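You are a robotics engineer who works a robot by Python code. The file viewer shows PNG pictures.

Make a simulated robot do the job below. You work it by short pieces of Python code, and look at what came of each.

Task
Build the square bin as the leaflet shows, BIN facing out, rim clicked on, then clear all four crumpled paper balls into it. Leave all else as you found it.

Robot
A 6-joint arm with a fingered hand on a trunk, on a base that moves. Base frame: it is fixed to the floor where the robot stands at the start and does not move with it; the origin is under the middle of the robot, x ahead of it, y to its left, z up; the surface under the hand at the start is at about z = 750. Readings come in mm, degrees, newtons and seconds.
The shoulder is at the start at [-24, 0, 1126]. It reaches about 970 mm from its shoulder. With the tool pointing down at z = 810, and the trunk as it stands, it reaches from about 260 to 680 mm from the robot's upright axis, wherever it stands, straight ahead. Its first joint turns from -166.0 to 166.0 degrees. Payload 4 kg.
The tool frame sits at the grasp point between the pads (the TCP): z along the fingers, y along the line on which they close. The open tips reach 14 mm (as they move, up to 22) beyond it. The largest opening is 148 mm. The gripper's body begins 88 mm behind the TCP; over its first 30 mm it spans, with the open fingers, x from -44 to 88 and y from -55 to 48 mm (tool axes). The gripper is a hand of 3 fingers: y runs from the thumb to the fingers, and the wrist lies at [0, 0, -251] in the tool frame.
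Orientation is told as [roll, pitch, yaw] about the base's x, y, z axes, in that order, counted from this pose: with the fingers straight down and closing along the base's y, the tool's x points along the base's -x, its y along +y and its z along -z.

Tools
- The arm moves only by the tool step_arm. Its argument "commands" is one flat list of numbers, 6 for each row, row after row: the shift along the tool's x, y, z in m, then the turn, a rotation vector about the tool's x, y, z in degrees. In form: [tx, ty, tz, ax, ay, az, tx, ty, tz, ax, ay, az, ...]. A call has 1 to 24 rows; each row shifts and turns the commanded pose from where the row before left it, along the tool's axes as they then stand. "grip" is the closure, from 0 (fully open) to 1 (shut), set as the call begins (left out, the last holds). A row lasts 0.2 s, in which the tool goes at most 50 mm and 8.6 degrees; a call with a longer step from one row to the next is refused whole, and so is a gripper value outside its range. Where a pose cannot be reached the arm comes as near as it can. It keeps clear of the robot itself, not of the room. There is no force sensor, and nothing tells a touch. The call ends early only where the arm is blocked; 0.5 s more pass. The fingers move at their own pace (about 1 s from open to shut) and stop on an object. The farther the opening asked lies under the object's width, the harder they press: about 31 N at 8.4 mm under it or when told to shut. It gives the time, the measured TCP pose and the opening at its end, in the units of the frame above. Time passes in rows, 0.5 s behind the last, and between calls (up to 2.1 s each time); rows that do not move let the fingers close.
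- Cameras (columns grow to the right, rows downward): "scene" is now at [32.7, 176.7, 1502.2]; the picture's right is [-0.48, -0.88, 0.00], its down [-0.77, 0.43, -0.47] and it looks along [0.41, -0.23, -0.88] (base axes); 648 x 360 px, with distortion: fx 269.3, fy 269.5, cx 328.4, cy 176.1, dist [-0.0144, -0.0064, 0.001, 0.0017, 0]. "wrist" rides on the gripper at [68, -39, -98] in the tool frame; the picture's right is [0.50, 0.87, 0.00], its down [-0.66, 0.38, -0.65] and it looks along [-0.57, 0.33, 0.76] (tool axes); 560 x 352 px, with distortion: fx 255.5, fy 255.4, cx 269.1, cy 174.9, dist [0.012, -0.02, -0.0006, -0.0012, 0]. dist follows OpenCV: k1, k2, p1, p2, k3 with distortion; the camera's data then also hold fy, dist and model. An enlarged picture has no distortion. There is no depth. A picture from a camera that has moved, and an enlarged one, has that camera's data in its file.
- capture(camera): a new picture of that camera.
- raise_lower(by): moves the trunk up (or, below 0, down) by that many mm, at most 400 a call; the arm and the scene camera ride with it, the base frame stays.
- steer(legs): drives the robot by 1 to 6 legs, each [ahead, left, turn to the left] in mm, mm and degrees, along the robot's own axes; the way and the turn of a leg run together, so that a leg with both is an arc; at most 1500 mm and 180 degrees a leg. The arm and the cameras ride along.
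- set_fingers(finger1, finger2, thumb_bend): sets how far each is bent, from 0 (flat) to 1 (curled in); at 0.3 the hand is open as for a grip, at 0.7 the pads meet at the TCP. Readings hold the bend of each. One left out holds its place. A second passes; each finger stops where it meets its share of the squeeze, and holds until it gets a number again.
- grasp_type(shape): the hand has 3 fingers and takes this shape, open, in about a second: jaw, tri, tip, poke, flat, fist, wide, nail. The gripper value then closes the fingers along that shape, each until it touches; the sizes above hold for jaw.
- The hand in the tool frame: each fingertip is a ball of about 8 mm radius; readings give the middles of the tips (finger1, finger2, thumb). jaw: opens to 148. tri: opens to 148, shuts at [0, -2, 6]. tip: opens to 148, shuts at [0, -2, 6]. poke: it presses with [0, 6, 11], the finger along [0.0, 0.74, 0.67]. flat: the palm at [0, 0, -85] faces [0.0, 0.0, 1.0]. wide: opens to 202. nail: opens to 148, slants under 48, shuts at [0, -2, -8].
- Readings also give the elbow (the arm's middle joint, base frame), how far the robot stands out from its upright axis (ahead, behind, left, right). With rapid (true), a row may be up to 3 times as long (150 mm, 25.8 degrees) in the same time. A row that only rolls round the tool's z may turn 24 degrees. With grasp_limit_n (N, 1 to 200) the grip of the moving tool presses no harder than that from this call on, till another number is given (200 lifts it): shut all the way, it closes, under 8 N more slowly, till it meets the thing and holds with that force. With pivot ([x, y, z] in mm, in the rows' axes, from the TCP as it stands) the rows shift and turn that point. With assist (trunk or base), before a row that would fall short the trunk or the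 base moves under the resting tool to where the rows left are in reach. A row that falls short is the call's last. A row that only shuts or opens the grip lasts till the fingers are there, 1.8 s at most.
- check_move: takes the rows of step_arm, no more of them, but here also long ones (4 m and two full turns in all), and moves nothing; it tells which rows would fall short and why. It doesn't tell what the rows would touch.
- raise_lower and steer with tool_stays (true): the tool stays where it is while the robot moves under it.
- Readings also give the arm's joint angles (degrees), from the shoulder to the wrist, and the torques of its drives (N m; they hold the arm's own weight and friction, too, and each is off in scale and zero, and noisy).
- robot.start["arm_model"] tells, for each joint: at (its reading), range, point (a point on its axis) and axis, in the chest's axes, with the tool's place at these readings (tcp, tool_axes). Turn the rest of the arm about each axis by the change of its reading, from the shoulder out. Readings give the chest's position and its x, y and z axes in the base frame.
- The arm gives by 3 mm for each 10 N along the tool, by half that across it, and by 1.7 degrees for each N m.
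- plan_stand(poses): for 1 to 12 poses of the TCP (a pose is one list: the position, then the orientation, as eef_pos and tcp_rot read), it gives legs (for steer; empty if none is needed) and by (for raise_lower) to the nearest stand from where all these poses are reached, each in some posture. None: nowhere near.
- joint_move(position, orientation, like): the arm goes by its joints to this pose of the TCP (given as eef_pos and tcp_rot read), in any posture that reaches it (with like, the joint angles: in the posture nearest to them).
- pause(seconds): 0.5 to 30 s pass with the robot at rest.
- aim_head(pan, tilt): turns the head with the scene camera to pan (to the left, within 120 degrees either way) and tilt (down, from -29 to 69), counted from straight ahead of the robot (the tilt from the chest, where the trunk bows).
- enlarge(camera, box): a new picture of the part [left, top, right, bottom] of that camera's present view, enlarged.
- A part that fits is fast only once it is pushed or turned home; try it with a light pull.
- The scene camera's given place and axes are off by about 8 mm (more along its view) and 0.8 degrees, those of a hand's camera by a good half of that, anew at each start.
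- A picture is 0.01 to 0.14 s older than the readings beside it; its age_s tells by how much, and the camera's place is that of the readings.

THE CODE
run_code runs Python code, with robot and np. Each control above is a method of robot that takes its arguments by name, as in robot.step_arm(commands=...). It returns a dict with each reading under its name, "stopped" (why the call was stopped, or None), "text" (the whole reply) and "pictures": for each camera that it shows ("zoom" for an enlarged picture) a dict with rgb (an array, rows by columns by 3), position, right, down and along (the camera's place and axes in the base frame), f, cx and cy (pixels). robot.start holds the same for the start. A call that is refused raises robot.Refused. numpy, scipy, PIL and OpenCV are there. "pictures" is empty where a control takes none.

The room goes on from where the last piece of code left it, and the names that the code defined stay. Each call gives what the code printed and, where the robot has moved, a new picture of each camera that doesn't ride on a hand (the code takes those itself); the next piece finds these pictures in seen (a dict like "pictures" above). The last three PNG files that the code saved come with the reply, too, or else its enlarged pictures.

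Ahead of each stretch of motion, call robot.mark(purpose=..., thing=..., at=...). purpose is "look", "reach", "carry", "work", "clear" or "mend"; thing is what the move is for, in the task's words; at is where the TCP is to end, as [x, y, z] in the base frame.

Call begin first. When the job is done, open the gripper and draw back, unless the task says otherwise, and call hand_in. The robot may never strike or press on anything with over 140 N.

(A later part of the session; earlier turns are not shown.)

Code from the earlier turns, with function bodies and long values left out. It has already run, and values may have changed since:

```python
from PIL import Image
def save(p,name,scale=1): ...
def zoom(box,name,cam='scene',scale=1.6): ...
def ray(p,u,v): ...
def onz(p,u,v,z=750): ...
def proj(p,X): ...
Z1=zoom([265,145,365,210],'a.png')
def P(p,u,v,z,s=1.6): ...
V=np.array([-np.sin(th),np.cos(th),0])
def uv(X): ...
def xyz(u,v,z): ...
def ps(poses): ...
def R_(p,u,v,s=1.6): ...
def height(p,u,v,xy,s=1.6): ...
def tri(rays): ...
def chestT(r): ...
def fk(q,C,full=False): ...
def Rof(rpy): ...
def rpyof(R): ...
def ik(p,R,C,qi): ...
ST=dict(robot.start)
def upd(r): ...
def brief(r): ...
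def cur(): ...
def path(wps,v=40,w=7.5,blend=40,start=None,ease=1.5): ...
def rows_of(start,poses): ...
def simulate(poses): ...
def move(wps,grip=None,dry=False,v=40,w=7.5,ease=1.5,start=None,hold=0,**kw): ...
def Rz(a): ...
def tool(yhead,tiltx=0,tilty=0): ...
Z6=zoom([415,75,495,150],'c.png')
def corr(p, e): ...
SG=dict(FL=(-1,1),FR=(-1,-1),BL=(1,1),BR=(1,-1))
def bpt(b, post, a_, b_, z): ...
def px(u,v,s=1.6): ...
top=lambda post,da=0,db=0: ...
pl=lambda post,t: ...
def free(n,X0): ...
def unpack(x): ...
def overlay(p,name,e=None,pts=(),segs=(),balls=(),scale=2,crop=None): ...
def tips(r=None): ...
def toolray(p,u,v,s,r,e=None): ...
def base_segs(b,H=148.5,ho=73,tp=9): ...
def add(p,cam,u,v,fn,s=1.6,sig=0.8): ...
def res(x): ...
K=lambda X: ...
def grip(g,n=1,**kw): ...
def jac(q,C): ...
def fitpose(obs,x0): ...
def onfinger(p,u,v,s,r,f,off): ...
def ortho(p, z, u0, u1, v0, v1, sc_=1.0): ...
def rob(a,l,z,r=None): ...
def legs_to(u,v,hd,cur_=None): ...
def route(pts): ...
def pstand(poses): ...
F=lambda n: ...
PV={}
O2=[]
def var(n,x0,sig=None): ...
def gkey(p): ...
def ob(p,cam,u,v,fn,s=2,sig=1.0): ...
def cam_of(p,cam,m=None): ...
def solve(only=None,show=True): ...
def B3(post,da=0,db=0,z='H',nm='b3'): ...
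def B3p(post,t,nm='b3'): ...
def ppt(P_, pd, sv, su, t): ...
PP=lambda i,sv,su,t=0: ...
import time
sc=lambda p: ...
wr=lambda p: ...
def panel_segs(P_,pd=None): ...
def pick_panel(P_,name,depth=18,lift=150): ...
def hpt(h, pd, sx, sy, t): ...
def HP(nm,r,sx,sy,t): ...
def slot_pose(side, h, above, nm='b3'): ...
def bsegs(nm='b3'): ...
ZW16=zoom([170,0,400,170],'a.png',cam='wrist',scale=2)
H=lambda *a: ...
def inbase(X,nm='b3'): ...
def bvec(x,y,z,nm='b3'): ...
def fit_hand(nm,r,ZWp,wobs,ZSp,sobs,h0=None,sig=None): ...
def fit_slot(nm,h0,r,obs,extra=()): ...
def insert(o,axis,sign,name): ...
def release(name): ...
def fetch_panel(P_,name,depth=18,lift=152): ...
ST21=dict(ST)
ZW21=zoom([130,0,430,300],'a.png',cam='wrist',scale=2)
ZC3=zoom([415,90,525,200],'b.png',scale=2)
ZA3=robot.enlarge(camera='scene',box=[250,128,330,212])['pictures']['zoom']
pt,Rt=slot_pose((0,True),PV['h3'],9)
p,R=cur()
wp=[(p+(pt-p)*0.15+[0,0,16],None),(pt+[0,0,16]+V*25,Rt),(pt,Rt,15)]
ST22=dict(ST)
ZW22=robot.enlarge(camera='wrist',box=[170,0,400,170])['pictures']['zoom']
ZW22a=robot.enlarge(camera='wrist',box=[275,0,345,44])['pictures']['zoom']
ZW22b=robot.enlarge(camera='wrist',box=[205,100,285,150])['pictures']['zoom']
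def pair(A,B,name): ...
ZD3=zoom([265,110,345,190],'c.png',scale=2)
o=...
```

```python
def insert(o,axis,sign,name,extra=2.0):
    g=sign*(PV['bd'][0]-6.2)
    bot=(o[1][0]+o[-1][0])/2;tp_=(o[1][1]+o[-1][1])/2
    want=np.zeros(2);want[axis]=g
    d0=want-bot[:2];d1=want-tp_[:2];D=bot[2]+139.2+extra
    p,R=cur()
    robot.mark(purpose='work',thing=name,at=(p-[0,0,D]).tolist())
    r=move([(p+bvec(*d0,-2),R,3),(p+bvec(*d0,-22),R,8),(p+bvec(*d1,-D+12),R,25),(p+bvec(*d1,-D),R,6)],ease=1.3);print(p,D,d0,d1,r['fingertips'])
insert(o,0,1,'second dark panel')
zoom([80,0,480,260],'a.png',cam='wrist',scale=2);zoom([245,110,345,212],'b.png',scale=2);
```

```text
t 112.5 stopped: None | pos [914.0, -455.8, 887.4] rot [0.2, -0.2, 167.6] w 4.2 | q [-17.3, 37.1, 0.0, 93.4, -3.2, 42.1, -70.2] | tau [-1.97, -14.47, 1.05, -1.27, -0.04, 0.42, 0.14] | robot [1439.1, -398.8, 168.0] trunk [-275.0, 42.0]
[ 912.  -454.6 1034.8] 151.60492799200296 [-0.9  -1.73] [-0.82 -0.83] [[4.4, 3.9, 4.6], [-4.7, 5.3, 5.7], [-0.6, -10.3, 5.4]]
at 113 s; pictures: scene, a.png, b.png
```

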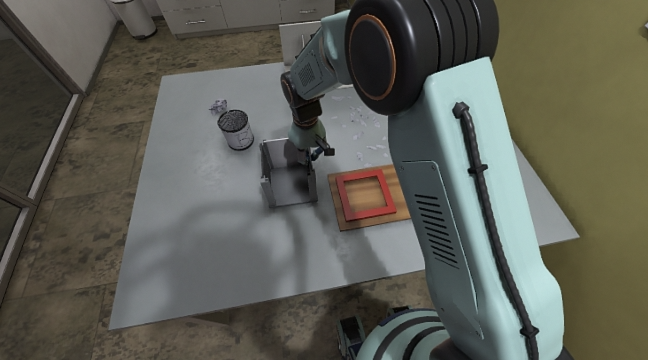

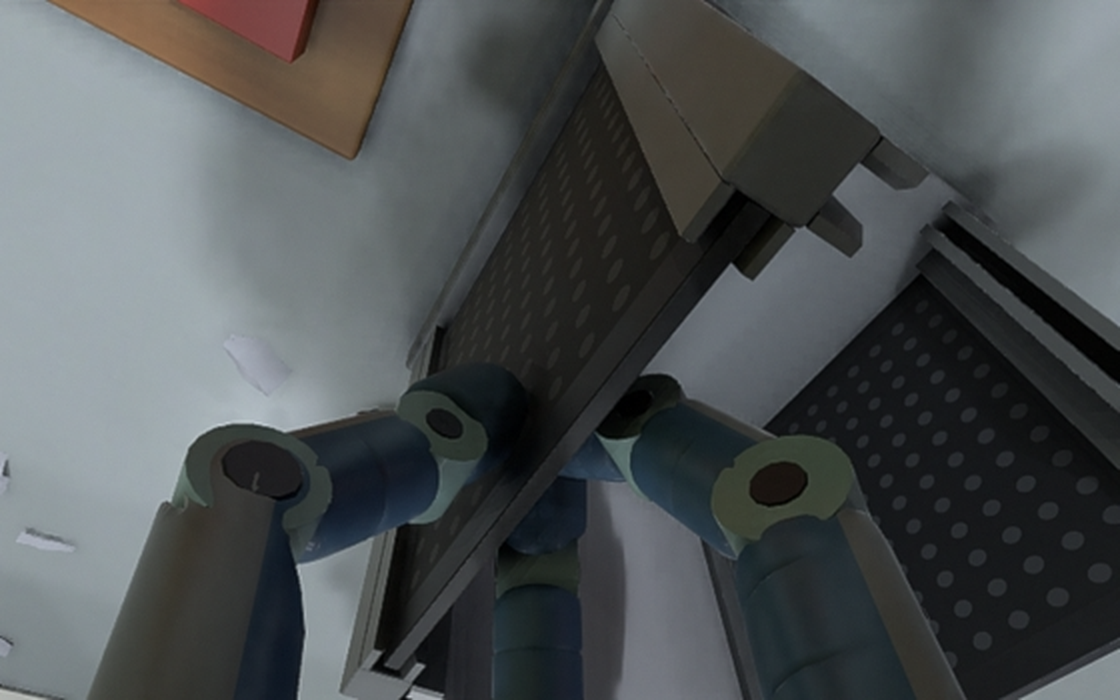

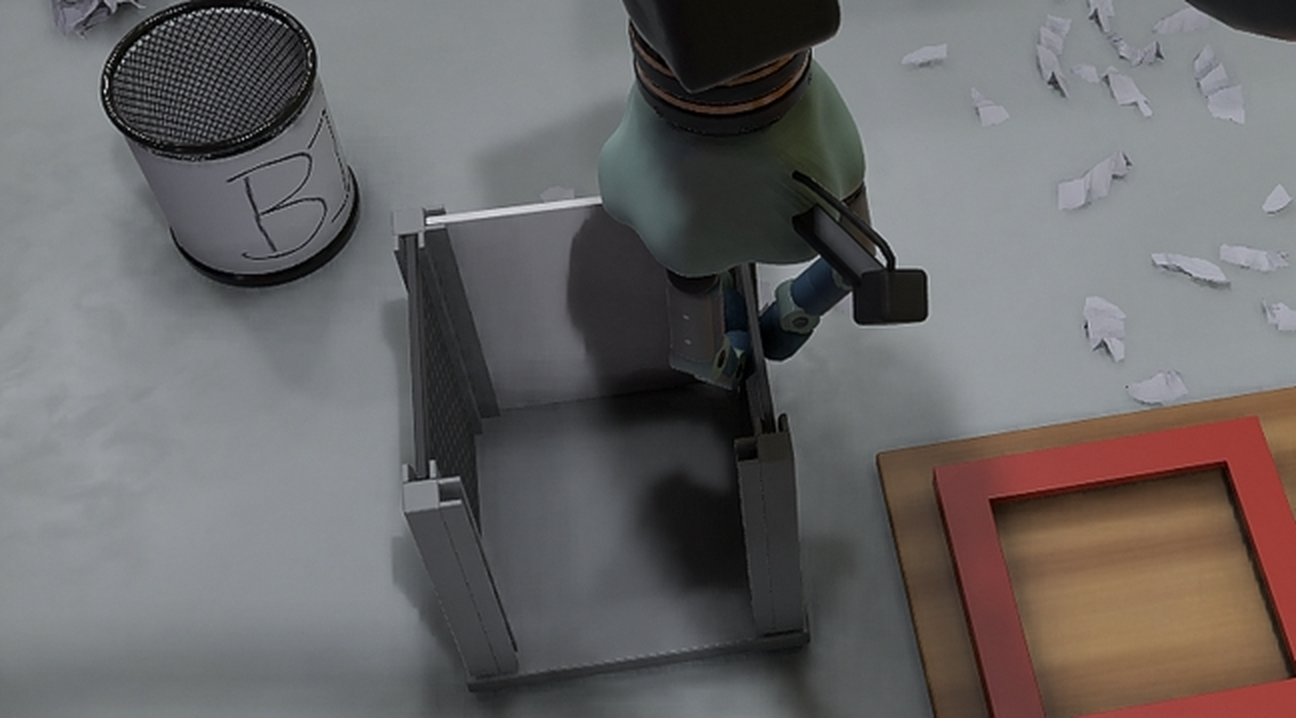

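```python
release('second dark panel')
Wg=fetch_panel(PV['P4'],'third dark panel');ST23=dict(ST)
ZW23=zoom([130,0,430,300],'a.png',cam='wrist',scale=2)
ZC4=zoom([425,110,545,225],'b.png',scale=2)
ZA4=robot.enlarge(camera='scene',box=[250,128,330,212])['pictures']['zoom'];overlay(sc(ZA4),'c.png',segs=bsegs())
ZR2=robot.enlarge(camera='scene',box=[325,160,410,235])['pictures']['zoom']
```

```text
t 113.8 stopped: None | pos [914.4, -456.4, 882.5] rot [0.2, 0.0, 167.6] w 25.4 | q [-17.3, 37.4, 0.0, 93.6, -3.1, 41.8, -70.2] | tau [-1.27, -21.69, 0.57, -2.8, -0.11, 0.04, 0.13] | robot [1439.1, -398.8, 168.0] trunk [-275.0, 42.0]
[[18.5, 11.6, 5.7], [-18.2, 11.6, 5.7], [0.2, -21.1, 6.0]] [0.63, 0.63, 0.63]
t 118.1 stopped: None | pos [1138.8, -143.5, 886.9] rot [0.1, 0.2, 78.3] w 25.8 | q [27.8, 24.4, 0.0, 121.5, 8.1, 27.8, -35.1] | tau [-0.29, -16.35, 1.07, -3.15, -0.14, 0.1, 0.28] | robot [1439.1, -398.8, 168.0] trunk [-275.0, 42.0]
t 119.4 stopped: None | pos [1138.4, -143.3, 887.1] rot [0.1, 0.1, 78.3] w 5.1 | q [27.8, 24.4, 0.0, 121.5, 8.0, 27.8, -35.1] | tau [0.01, -16.13, 1.16, -3.08, -0.11, 0.09, 0.07] | robot [1439.1, -398.8, 168.0] trunk [-275.0, 42.0]
[[11.2, 6.3, 5.4], [-5.5, 4.9, 7.8], [0.0, -13.2, 5.9]] [0.68, 0.7, 0.68]
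t 121.3 stopped: None | pos [1137.1, -141.9, 1040.4] rot [0.1, 0.1, 78.3] w 5.2 | q [29.1, 7.5, 0.0, 115.1, 5.0, 51.0, -32.4] | tau [-0.08, -13.8, 0.5, -4.04, -0.16, 0.18, 0.14] | robot [1439.1, -398.8, 168.0] trunk [-275.0, 42.0]
[1139.17 -141.56  885.68] [[6.2, 4.9, 2.9], [-4.1, 4.0, 5.0], [0.0, -9.5, 5.7]]
at 121 s; pictures: scene, a.png, b.png, c.png
```

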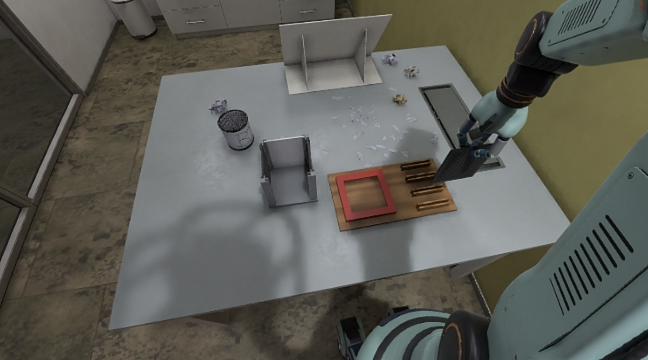

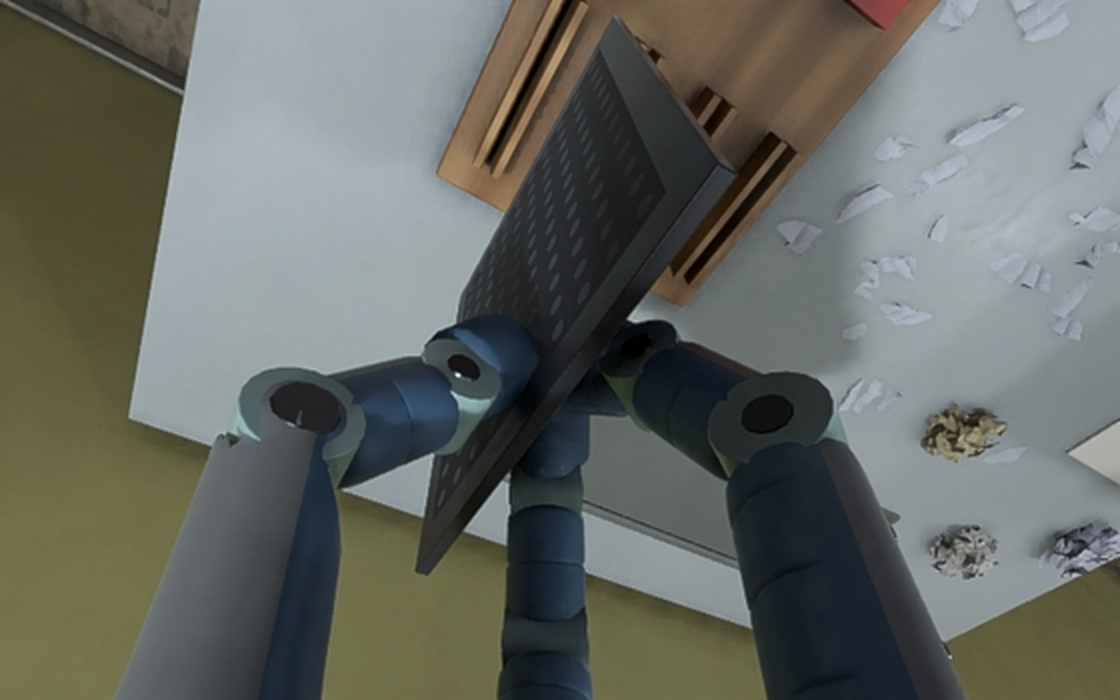

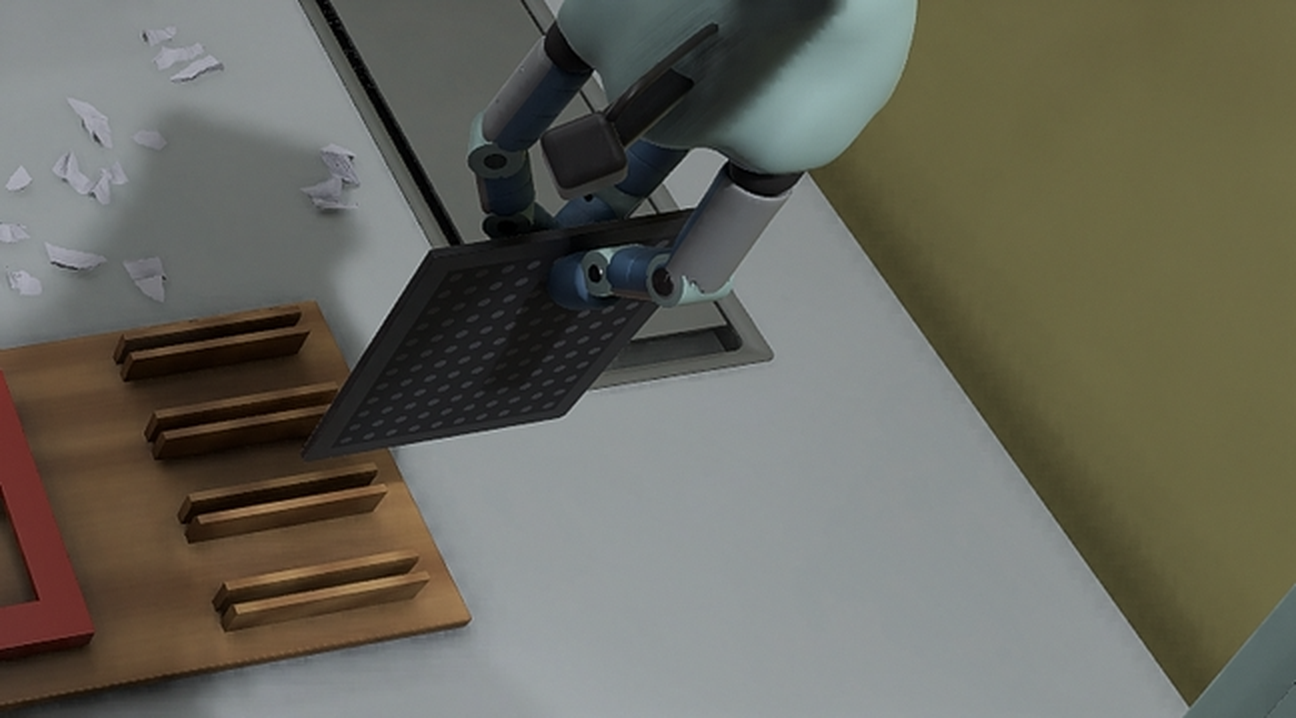

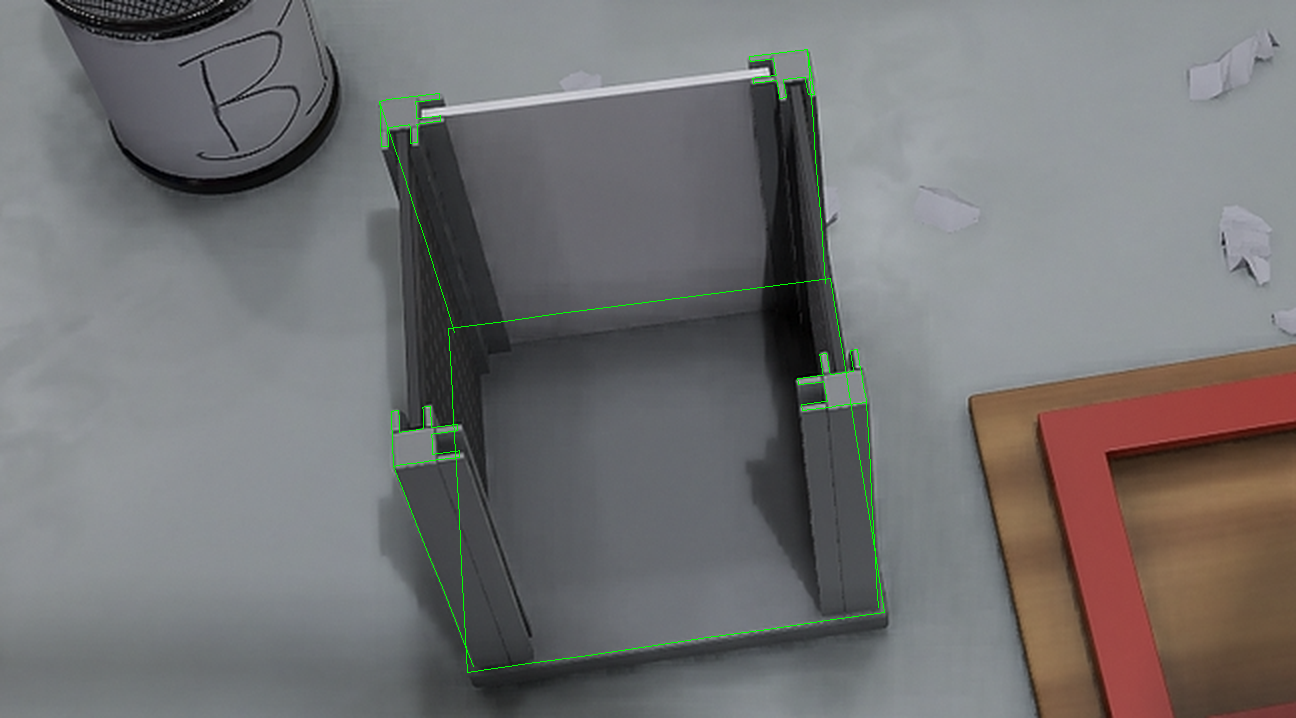

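```python
fit_hand('h4',ST23,ZW23,[(718,163,1,-1,0),(737,174,1,1,0),(416,571,-1,-1,0),(429,577,-1,1,0),(615,15,1,-1,1)],ZC4,[(430,250,1,1,0),(302,461,1,-1,1),(562,417,-1,-1,1)])
pt,Rt=slot_pose((270,True),PV['h4'],9);print(uv(pt),rpyof(Rt))
p,R=cur()
wp=[((p+pt)/2+[0,0,16],None),(pt+[0,0,14]+V*25,Rt),(pt,Rt,15)]
robot.mark(purpose='carry',thing='third dark panel',at=(pt-[0,0,148]).tolist())
r=move(wp,ease=2);ST24=dict(ST);print(pt)
ZW24=robot.enlarge(camera='wrist',box=[170,0,400,170])['pictures']['zoom']
ZW24a=robot.enlarge(camera='wrist',box=[275,0,345,44])['pictures']['zoom']
ZW24b=robot.enlarge(camera='wrist',box=[205,100,285,150])['pictures']['zoom']
save(ZW24,'a.png',2);pair(ZW24a,ZW24b,'b.png')
ZD4=zoom([245,130,335,190],'c.png',scale=2)
```

```text
h4 [  0.81  -1.11 -12.99   0.38   0.32  -0.69] [[0.0, -0.3], [0.1, 0.7], [-0.0, 0.6], [-0.0, -1.2], [0.1, -0.5], [-0.3, 0.2], [0.0, 0.1], [0.6, -1.0]]
[array([-57.37,  -1.29, 123.49]), array([ 60.5 ,  -2.71, 122.83])]
[1052.17 -319.15 1037.22] [ 0.38 -0.32 76.3 ]
t 124.5 stopped: None | pos [964.4, -531.1, 1033.5] rot [0.3, -0.5, 76.6] w 5.2 | q [-27.6, 20.1, 0.0, 96.4, -4.8, 56.8, 31.4] | tau [-1.74, -18.69, 0.7, -4.17, -0.03, -0.01, 0.03] | robot [1439.1, -398.8, 168.0] trunk [-275.0, 42.0]
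[ 962.83 -530.94 1037.22]
at 125 s; pictures: scene, a.png, b.png, c.png
```

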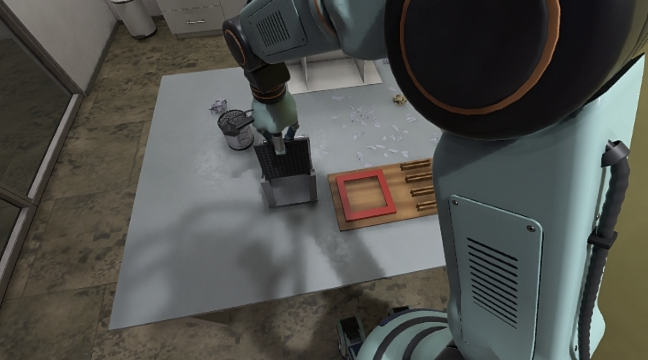

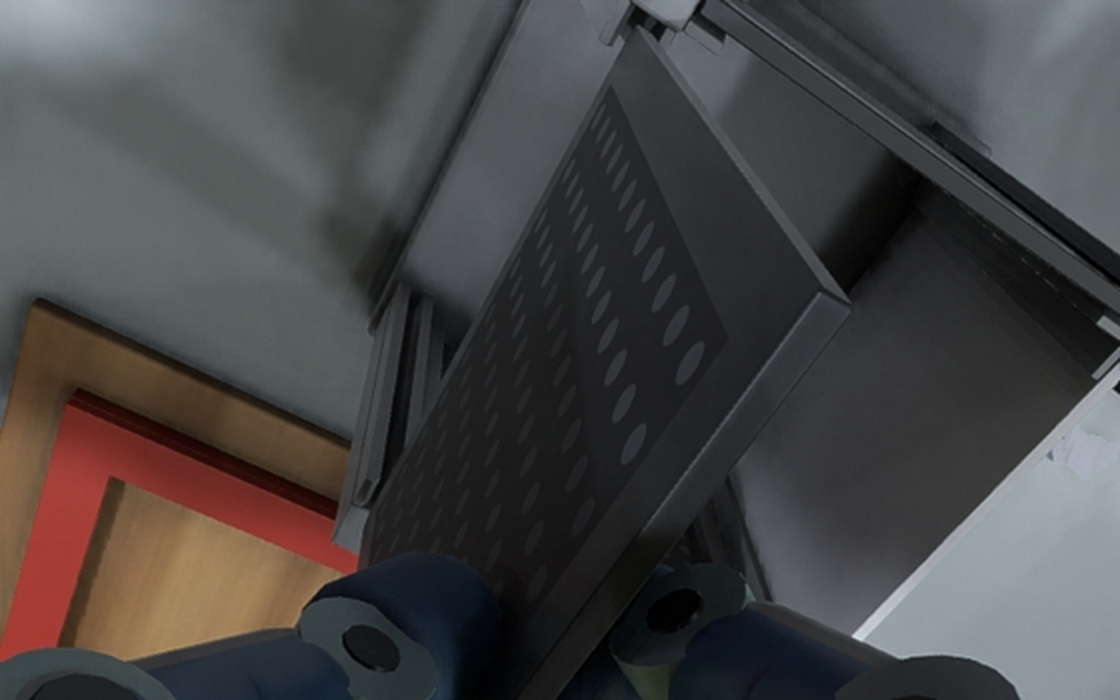

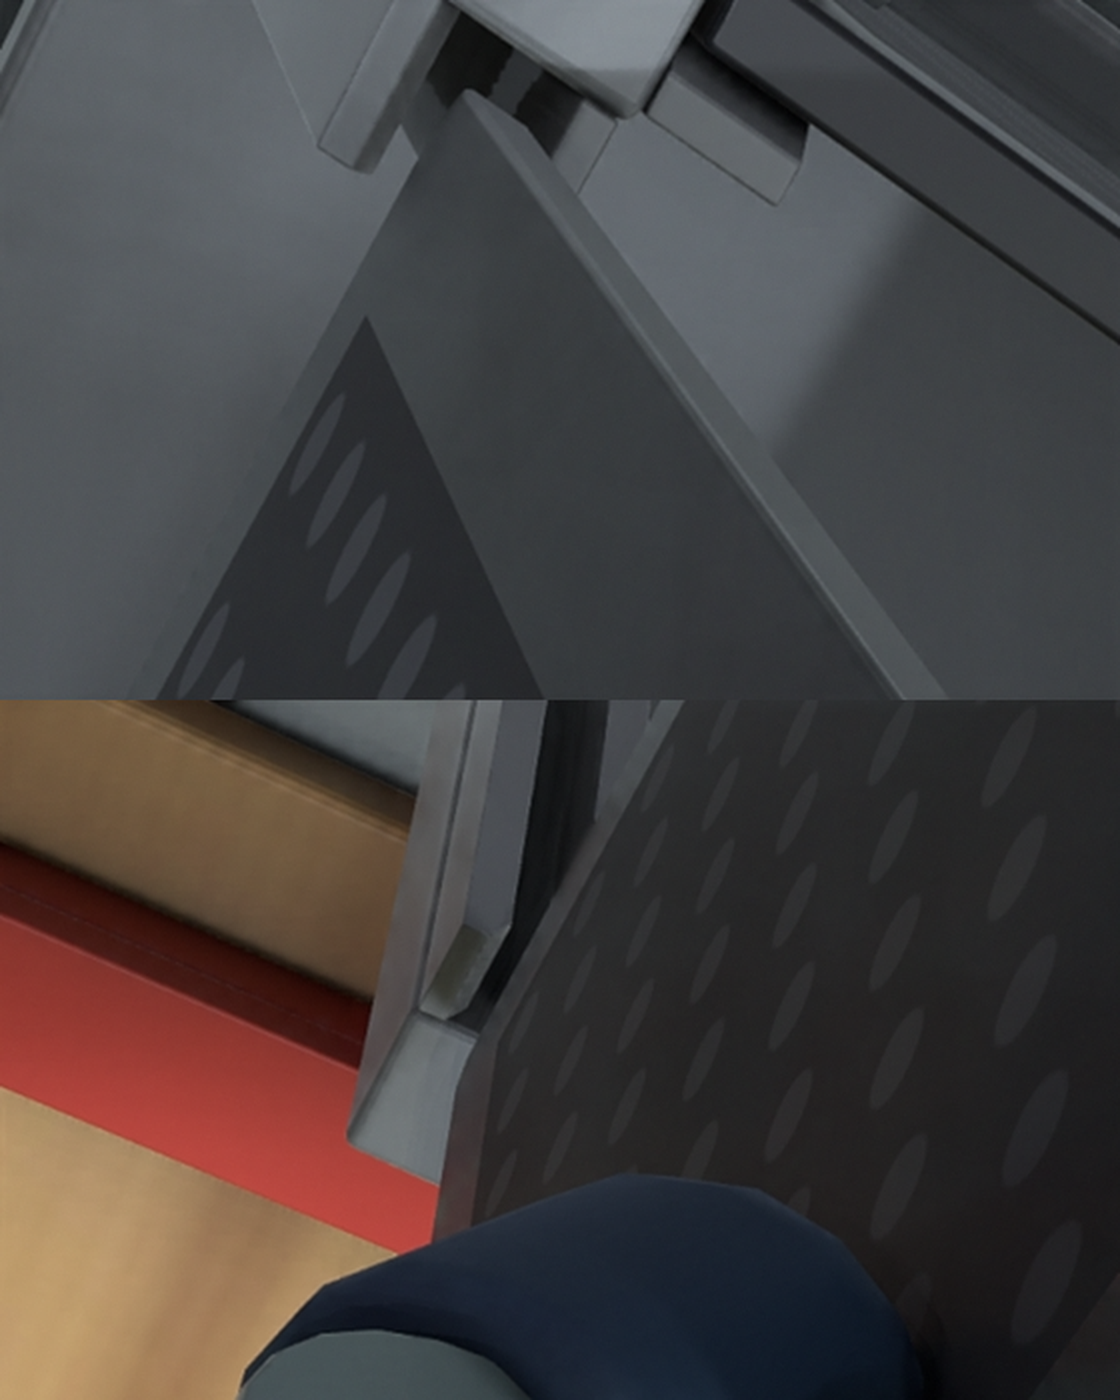

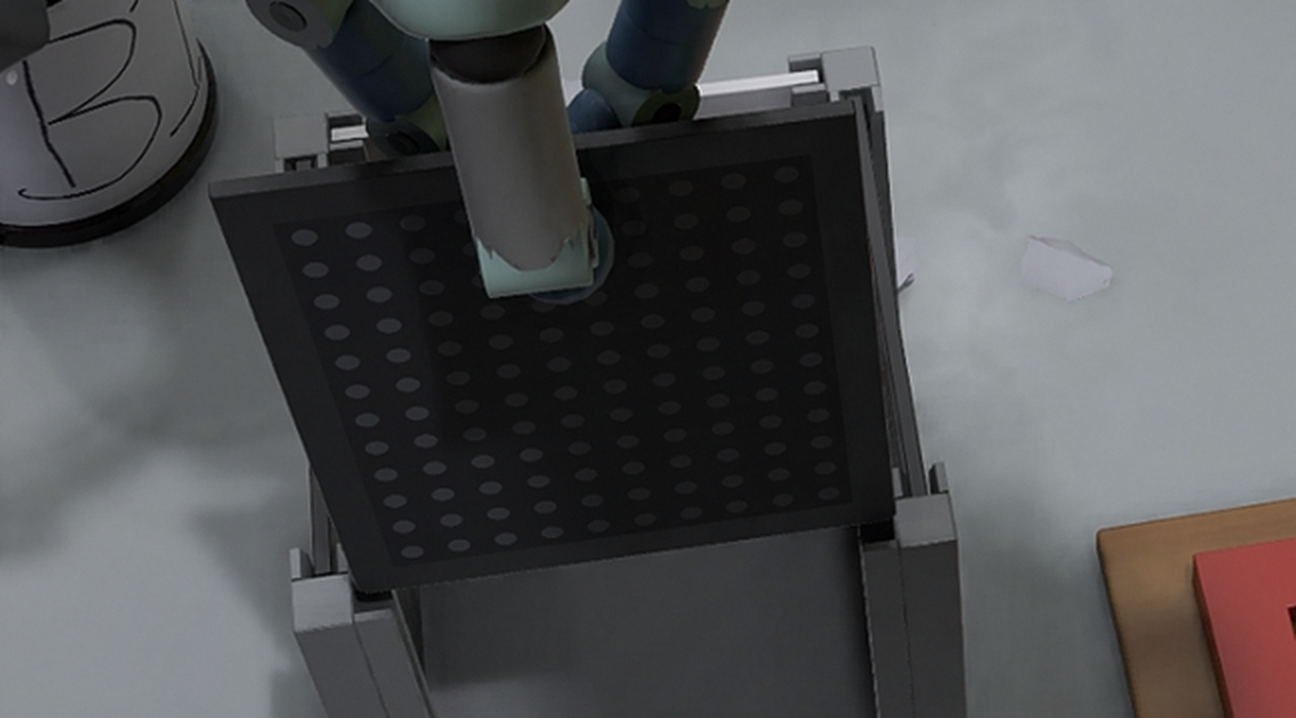

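```python
o=fit_slot('h4b',PV['h4'],ST24,[(ZW24a,'w',632,121,B3('FR',12.4,12.4),1),(ZW24a,'w',317,147,B3('FR',20.6,.1),1.5),(ZW24a,'w',777,205,B3('FR',12.3,20.6),1.5),(ZW24b,'w',345,440,B3('BR'),1),(ZW24b,'w',415,309,B3('BR',12.4,0),1),(ZW24b,'w',464,225,B3('BR',20.6,.1),1),
 (ZW24a,'w',464,84,(1,-1,1),1),(ZW24b,'w',461,384,(-1,-1,1),1.5),(ZW24,'w',821,290,(1,-1,0),2),(ZW24,'w',852,311,(1,1,0),2),
 (ZD4,'s',294,631,B3('FR'),.4),(ZD4,'s',957,540,B3('BR'),.4),(ZD4,'s',273,118,B3('FL'),.4),(ZD4,'s',872,46,B3('BL'),.4),(ZD4,'s',357,594,(1,-1,1),.5),(ZD4,'s',893,519,(-1,-1,1),.5),(ZD4,'s',208,184,(1,1,0),.5),(ZD4,'s',852,100,(-1,1,0),.5)])
```

```text
h4b [  0.74   0.56 -14.06   0.63   0.18  -0.68] [('g1351.7_-585.8_1507.3', array([ 0.46, -0.68,  0.09,  0.03,  0.07,  0.05])), ('g984.8_-606.4_1133.0', array([ 0.17, -0.52, -1.4 , -0.01, -0.02, -0.03]))] [[0.2, -0.7], [1.5, -0.3], [-1.1, 1.3], [0.3, 0.2], [-0.1, 1.1], [-0.3, 0.0], [-0.4, -0.0], [-0.4, -0.9], [-0.3, -0.2], [0.7, -0.1], [-0.7, -0.7], [-1.7, 0.1], [0.3, 0.7], [-0.2, 0.5], [-0.5, -0.5], [0.4, -1.5], [1.2, 0.1], [-0.1, 0.4]]
bottom [-57.93 -67.61   6.02] top [-58.7  -66.81 142.18]
bottom [ 59.95 -67.01   6.69] top [ 59.18 -66.21 142.84]
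groove 66.61974142774609 groove bottom 60.4197414277461
at 125 s; pictures: none, as the robot has not moved
```

```python
insert(o,1,-1,'third dark panel')
zoom([80,0,480,260],'a.png',cam='wrist',scale=2);zoom([245,110,345,212],'b.png',scale=2)
save(ZR2,'c.png',2)
```

```text
t 127.3 stopped: None | pos [963.3, -530.5, 888.8] rot [0.4, -0.3, 76.4] w 5.2 | q [-26.5, 33.2, 0.0, 102.1, -6.3, 38.0, 32.6] | tau [-1.17, -17.31, 0.98, -2.19, 0.03, -0.06, 0.18] | robot [1439.1, -398.8, 168.0] trunk [-275.0, 42.0]
[ 964.4 -531.1 1033.5] 147.55597690338743 [-1.01  0.69] [-0.24 -0.11] [[5.4, 5.7, 2.6], [-4.1, 4.0, 5.0], [0.0, -9.5, 5.7]]
at 127 s; pictures: scene, a.png, b.png, c.png
```

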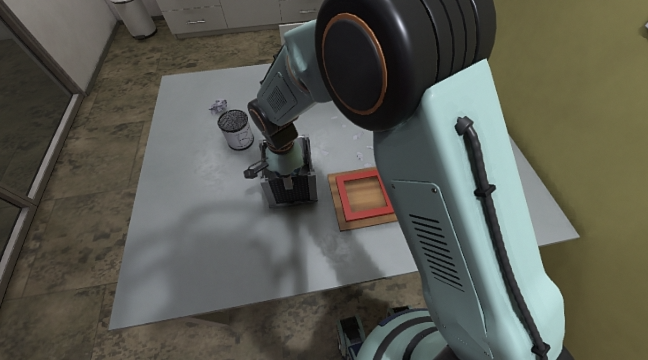

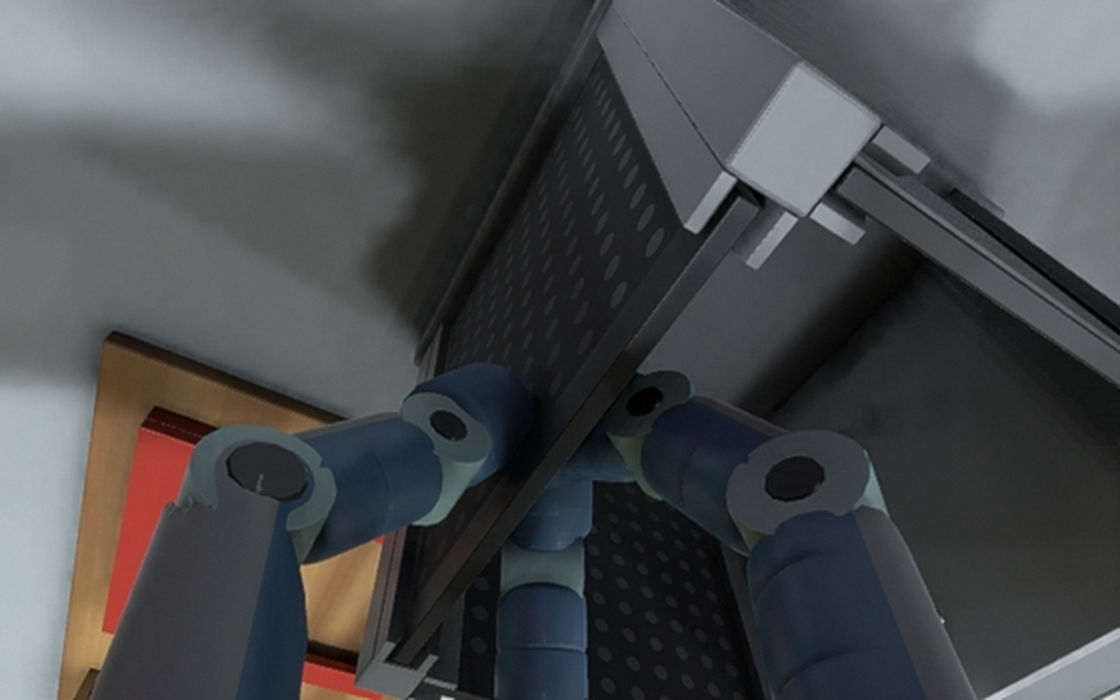

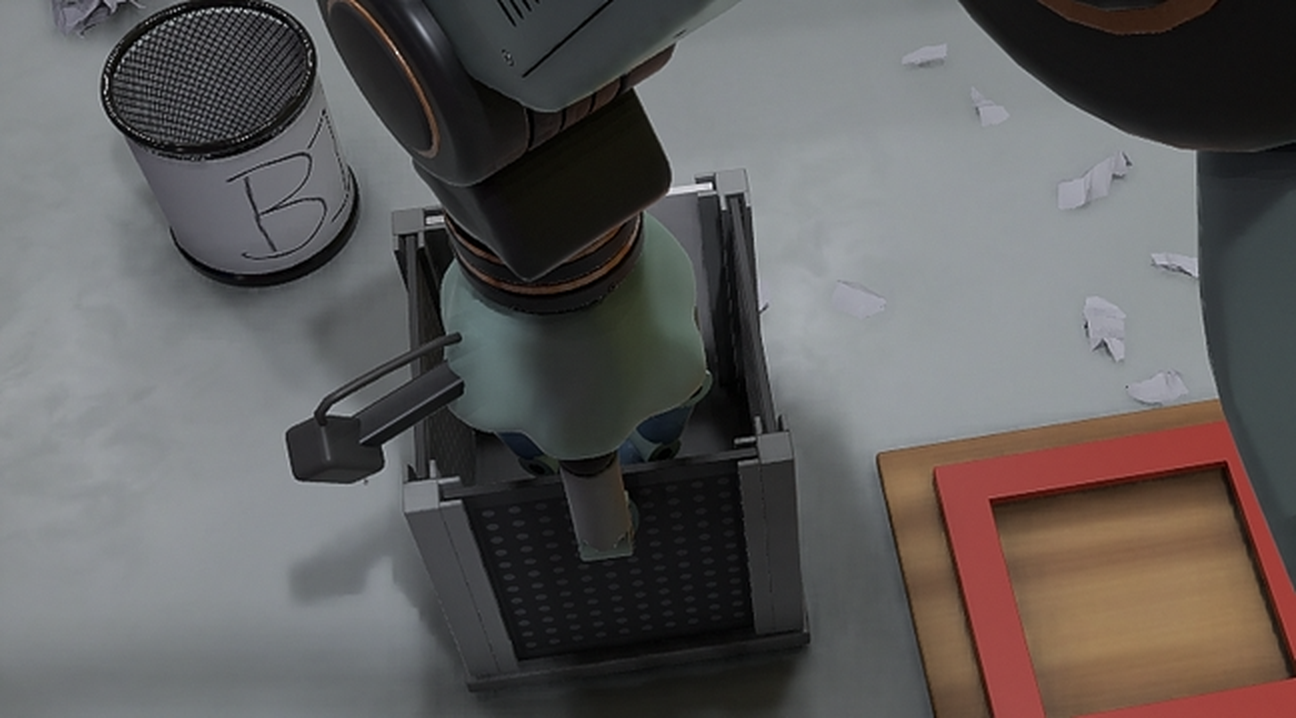

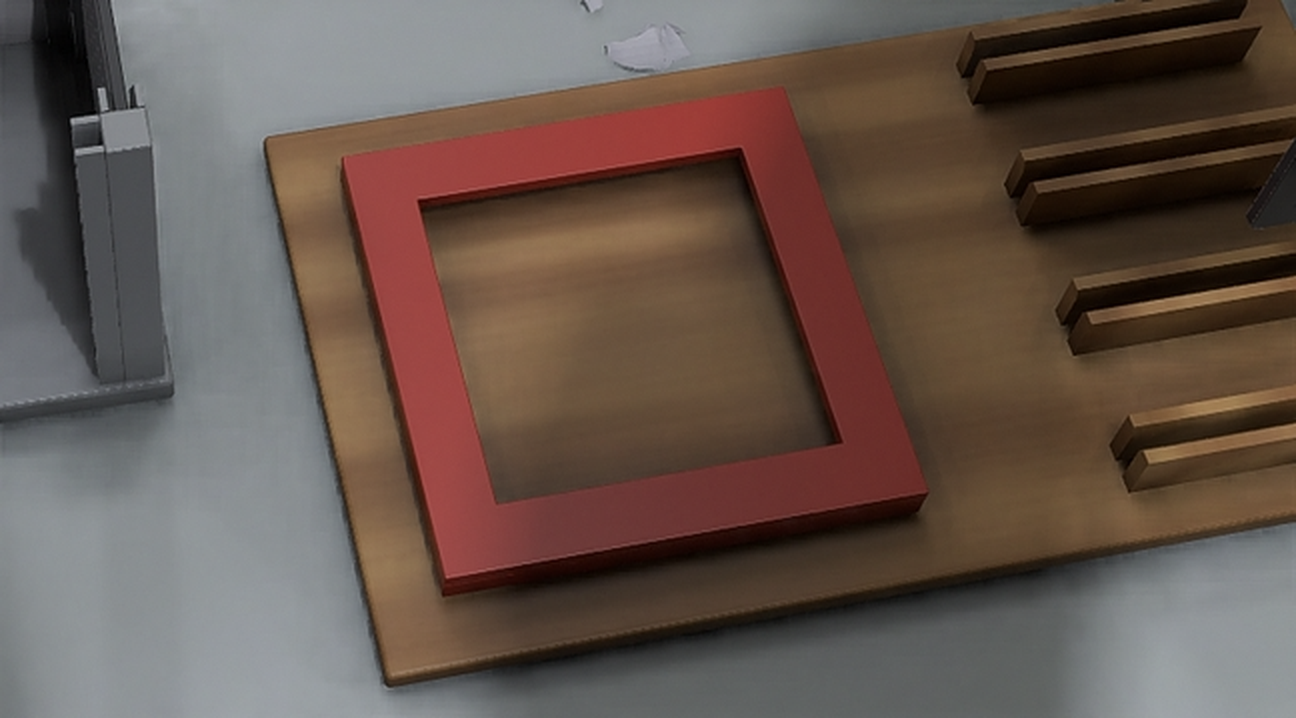

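```python
var('rim',np.r_[xyz(1073,-99,776),78]);var('rd',[77.2,55.5,14])
def rpt(rp,rd,post,which='o',t=0):
    s_=SG[post];h=rd[0] if which=='o' else rd[1]
    return rp[:3]+Rz(rp[3])@np.array([s_[0]*h,s_[1]*h,-t*rd[2]])
RP=lambda *a:(lambda m:rpt(m['rim'],m['rd'],*a))
n0=len(O2)
for k,(u,v) in dict(FL=(343,158),BL=(786,87),BR=(928,492),FR=(446,580)).items(): ob(ZR2,'s',u,v,RP(k),sig=.4)
for k,(u,v) in dict(FL=(418,200),BL=(743,148),BR=(842,443),FR=(497,503)).items(): ob(ZR2,'s',u,v,RP(k,'i'),sig=.4)
ob(ZR2,'s',445,597,RP('FR','o',1),sig=.5);ob(ZR2,'s',920,512,RP('BR','o',1),sig=.5)
ob(ZW24,'w',66,404,RP('FR'),sig=1.5);ob(ZW24,'w',77,389,RP('FR','o',1),sig=1.5);ob(ZW24,'w',108,477,RP('FR','i'),sig=1.5)
ob(ZW16,'w',130,433,RP('FL'),sig=1.5);ob(ZW16,'w',137,418,RP('FL','o',1),sig=1.5);ob(ZW16,'w',53,456,RP('FL','i'),sig=1.5)
for k,(u,v) in dict(FL=(845,354),BL=(566,394),BR=(509,238),FR=(764,204)).items(): ob(Z1,'s',u,v,RP(k),1.6,.8)
ob(Z1,'s',567,416,RP('BL','o',1),1.6,.8);ob(Z1,'s',843,375,RP('FL','o',1),1.6,.8)
for k,(u,v) in dict(FL=(531,516),BL=(409,373),BR=(624,349)).items(): ob(Z6,'s',u,v,RP(k),1.6,.8)
t0=time.time();rr=solve();print(time.time()-t0)
for k in ('es','ew','b','bd','b3','pd','rim','rd','h1','h2','h3','h4','h1b','h2b','h3b','h4b'): print(k,PV[k])
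print(uv(PV['rim'][:3]),rr[n0:].round(1).tolist())
```

```text
rms 0.79 worst [(np.int64(166), 'w', [3.6, -0.7]), (np.int64(167), 'w', [-3.1, 0.2]), (np.int64(156), 's', [-0.2, -2.9]), (np.int64(12), 's', [-2.7, -1.5]), (np.int64(164), 's', [2.7, -0.5])]
57.698219776153564
es [ 1.68 -2.21 -0.56  0.18  0.71  0.07]
ew [-1.1  -2.05 -5.08 -0.07 -0.03  0.22]
b [ 363.96 -488.5   -18.52  755.11]
bd [ 72.74 149.13  74.87   9.84]
b3 [ 899.04 -517.28   77.05]
pd [117.53   3.52 137.07]
rim [1028.21 -318.71  774.91   78.44]
rd [77.11 55.79 13.82]
h1 [  0.45   0.01 -15.83   0.08  -0.16  -0.94]
h2 [  1.3   -0.92 -14.41   0.54  -0.17  -0.42]
h3 [  2.71  -1.24 -14.08   0.21  -0.22   0.41]
h4 [  1.6   -0.96 -12.89   0.36   0.25  -0.69]
h1b [  1.47  -0.8  -14.39   0.09  -0.04  -1.09]
h2b [ -0.7   -2.48 -15.89   0.33  -0.31  -0.55]
h3b [  0.8   -3.39 -16.55   0.11  -0.46   0.45]
h4b [  0.84  -0.03 -14.21   0.47   0.21  -0.7 ]
[1072.01  -97.97  774.91] [[-0.1, -0.9], [-1.8, -0.2], [1.1, 0.9], [0.1, -0.9], [0.7, 0.5], [-1.1, 0.3], [0.7, 0.4], [0.6, 0.9], [-1.5, -0.4], [-0.5, -0.5], [-0.2, 0.1], [0.0, -0.7], [0.9, -0.5], [-2.1, 0.9], [-0.4, 0.0], [1.2, 0.7], [0.0, 0.5], [-0.1, 0.8], [-0.4, -0.8], [0.2, -0.6], [-0.4, 0.1], [0.3, 0.2], [1.0, -0.6], [0.0, 0.0], [-0.9, 0.2]]
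at 127 s; pictures: none, as the robot has not moved
```

```python
release('third dark panel')
p,R=cur();rim=PV['rim'].copy()
Rr=tool(rim[3]+90)
cr=rim[:3]+12.2*Rr[:,1]
pre=np.r_[cr[:2],812]
robot.mark(purpose='clear',thing='third dark panel',at=np.r_[p[:2],940].tolist())
r=move([(np.r_[p[:2],938],R,30)],ease=0.8)
robot.mark(purpose='reach',thing='rim',at=np.r_[cr[:2],768].tolist())
r=move([(xyz(1056,-220,945),Rr),(xyz(1060,-115,925),Rr),(pre+[0,0,50],Rr),(pre,Rr,30)],grip=0.0,ease=1.8)
r=upd(robot.grasp_type(shape='wide'));brief(r);print(r['fingertips'],r['bend'])
W25=robot.capture(camera='wrist')['pictures']['wrist'];ST25=dict(ST)
def rim_segs(rp,rd=None):
    rd=PV['rd'] if rd is None else rd;S=[];o=['FL','FR','BR','BL','FL']
    for k,l in zip(o[:-1],o[1:]):
        for w_,t in (('o',0),('i',0),('o',1)): S.append((rpt(rp,rd,k,w_,t),rpt(rp,rd,l,w_,t)))
    return S
overlay(wr(W25),'a.png',segs=rim_segs(rim),balls=[(t,8) for t in tips()])
ZR3=robot.enlarge(camera='scene',box=[250,125,420,240])['pictures']['zoom'];overlay(sc(ZR3),'b.png',segs=rim_segs(rim),balls=[(t,8) for t in tips()])
```

```text
t 128.5 stopped: None | pos [964.6, -530.4, 886.7] rot [0.3, -0.3, 76.6] w 26.5 | q [-26.5, 33.4, 0.0, 102.1, -6.3, 37.9, 32.6] | tau [-1.07, -19.72, 1.3, -3.48, -0.06, -0.02, 0.09] | robot [1439.1, -398.8, 168.0] trunk [-275.0, 42.0]
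[[17.1, 9.8, 6.3], [-17.6, 11.1, 6.1], [0.2, -21.4, 6.2]] [0.63, 0.63, 0.63]
t 129.5 stopped: None | pos [964.5, -531.8, 939.8] rot [0.3, -0.3, 76.7] w 26.5 | q [-26.9, 27.9, 0.0, 101.3, -5.6, 44.1, 32.1] | tau [-1.92, -18.15, 1.21, -4.04, 0.0, 0.01, 0.06] | robot [1439.1, -398.8, 168.0] trunk [-275.0, 42.0]
t 132.1 stopped: None | pos [1017.7, -315.2, 809.9] rot [-0.3, -0.1, 78.1] w 147.1 | q [-0.4, 36.7, 0.0, 113.6, -0.6, 22.4, 0.8] | tau [-0.66, -19.31, 0.51, -1.8, -0.13, -0.04, 0.14] | robot [1439.1, -398.8, 168.0] trunk [-275.0, 42.0]
t 133.0 stopped: None | pos [1017.8, -315.3, 810.1] rot [-0.2, -0.1, 78.1] w 198.8 | q [-0.4, 36.6, 0.0, 113.6, -0.6, 22.4, 0.9] | tau [-1.15, -19.02, 1.27, -2.43, -0.09, -0.07, 0.18] | robot [1439.1, -398.8, 168.0] trunk [-275.0, 42.0]
[[93.5, 55.5, -11.1], [-93.2, 54.1, -10.0], [-0.2, -107.7, -13.2]] [0.06, 0.07, 0.0]
at 133 s; pictures: scene, a.png, b.png
```

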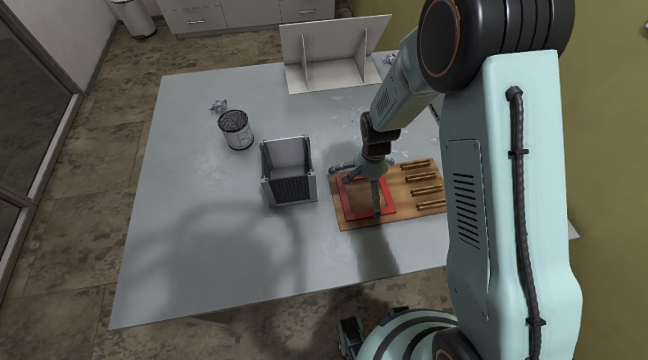

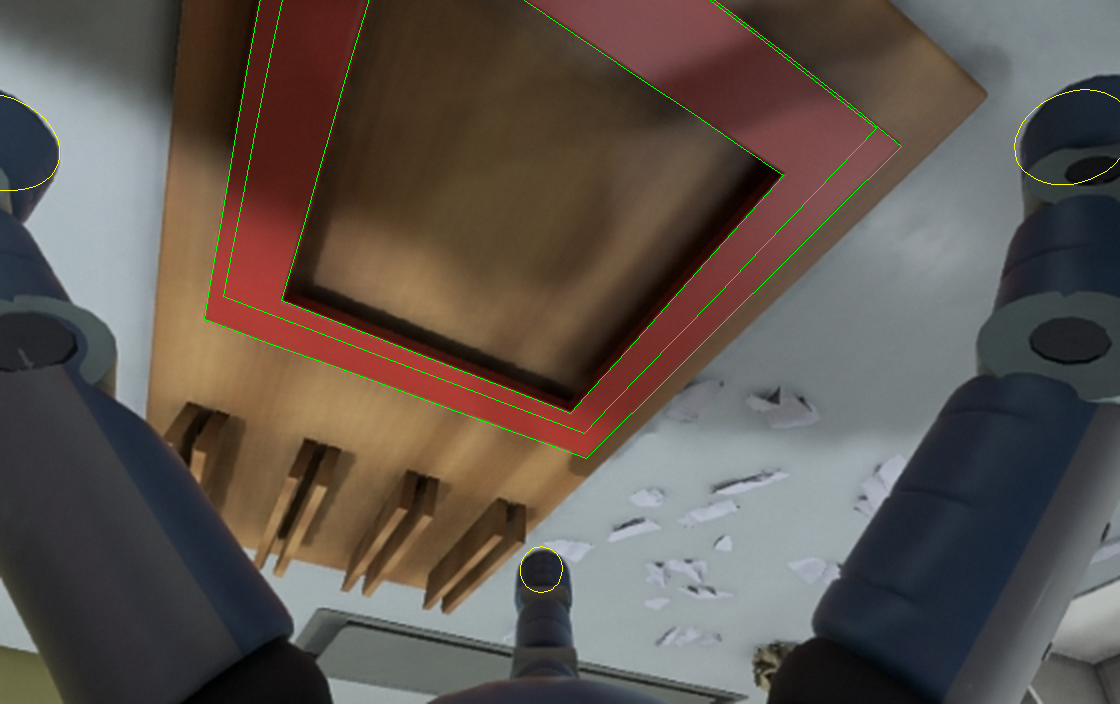

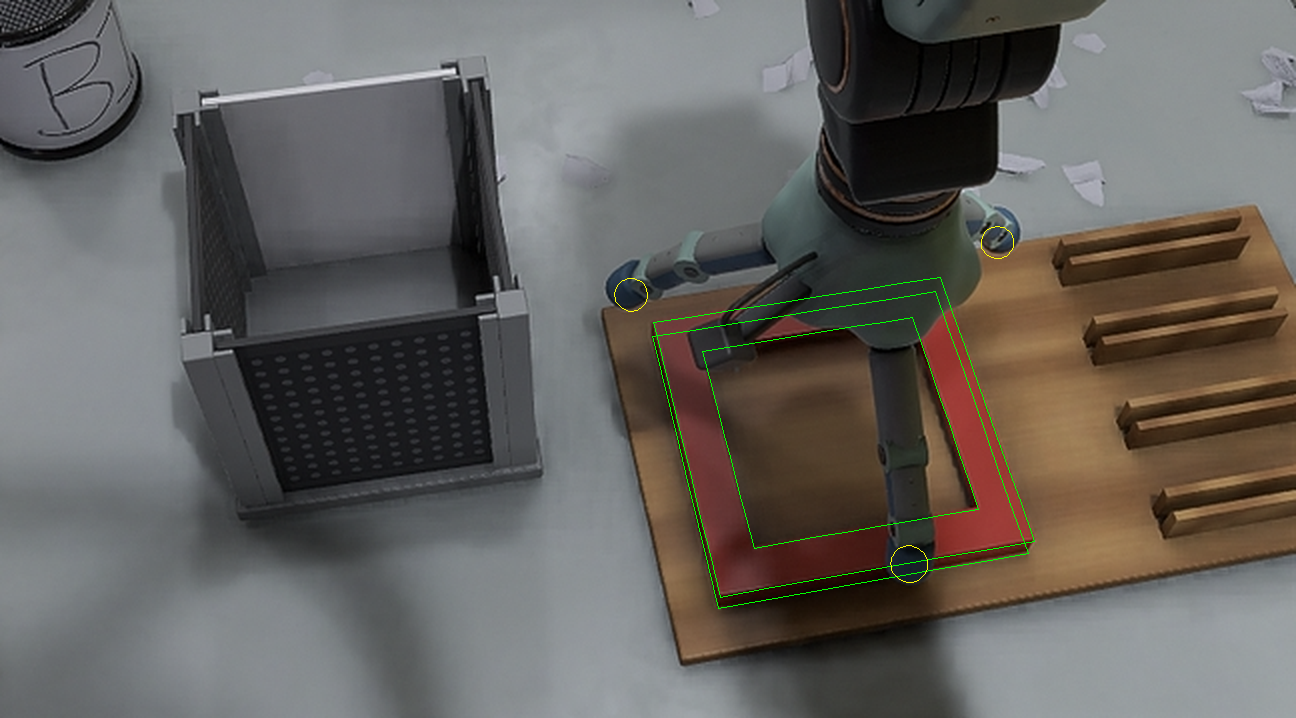

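```python
g=np.r_[cr[:2],766.5]
robot.mark(purpose='reach',thing='rim',at=g.tolist())
r=move([(g+[0,0,10],Rr,20),(g,Rr,8)],grip=0.055,ease=1.2);print(g,r['fingertips'],r['bend'])
W26=robot.capture(camera='wrist')['pictures']['wrist'];ST26=dict(ST)
overlay(wr(W26),'a.png',segs=rim_segs(rim),balls=[(t,8) for t in tips()])
ZR4=robot.enlarge(camera='scene',box=[320,155,415,235])['pictures']['zoom'];overlay(sc(ZR4),'b.png',segs=rim_segs(rim),balls=[(t,8) for t in tips()])
for t in tips(): print(Rz(-rim[3])@(t-rim[:3]))
```

```text
t 134.4 stopped: None | pos [1014.3, -317.4, 768.8] rot [-0.2, 0.4, 78.6] w 190.5 | q [-0.5, 42.8, 0.0, 111.6, 0.8, 18.3, -1.0] | tau [-0.81, -19.11, 0.31, -1.97, -0.06, 0.05, 0.1] | robot [1439.1, -398.8, 168.0] trunk [-275.0, 42.0]
[1016.26 -316.27  766.5 ] [[90.4, 51.7, -8.5], [-89.2, 51.7, -8.0], [0.3, -103.1, -9.0]] [0.11, 0.12, 0.05]
[-91.99  65.37   2.84]
[87.61 65.87  1.09]
[ -1.45 -89.18   3.25]
at 134 s; pictures: scene, a.png, b.png
```

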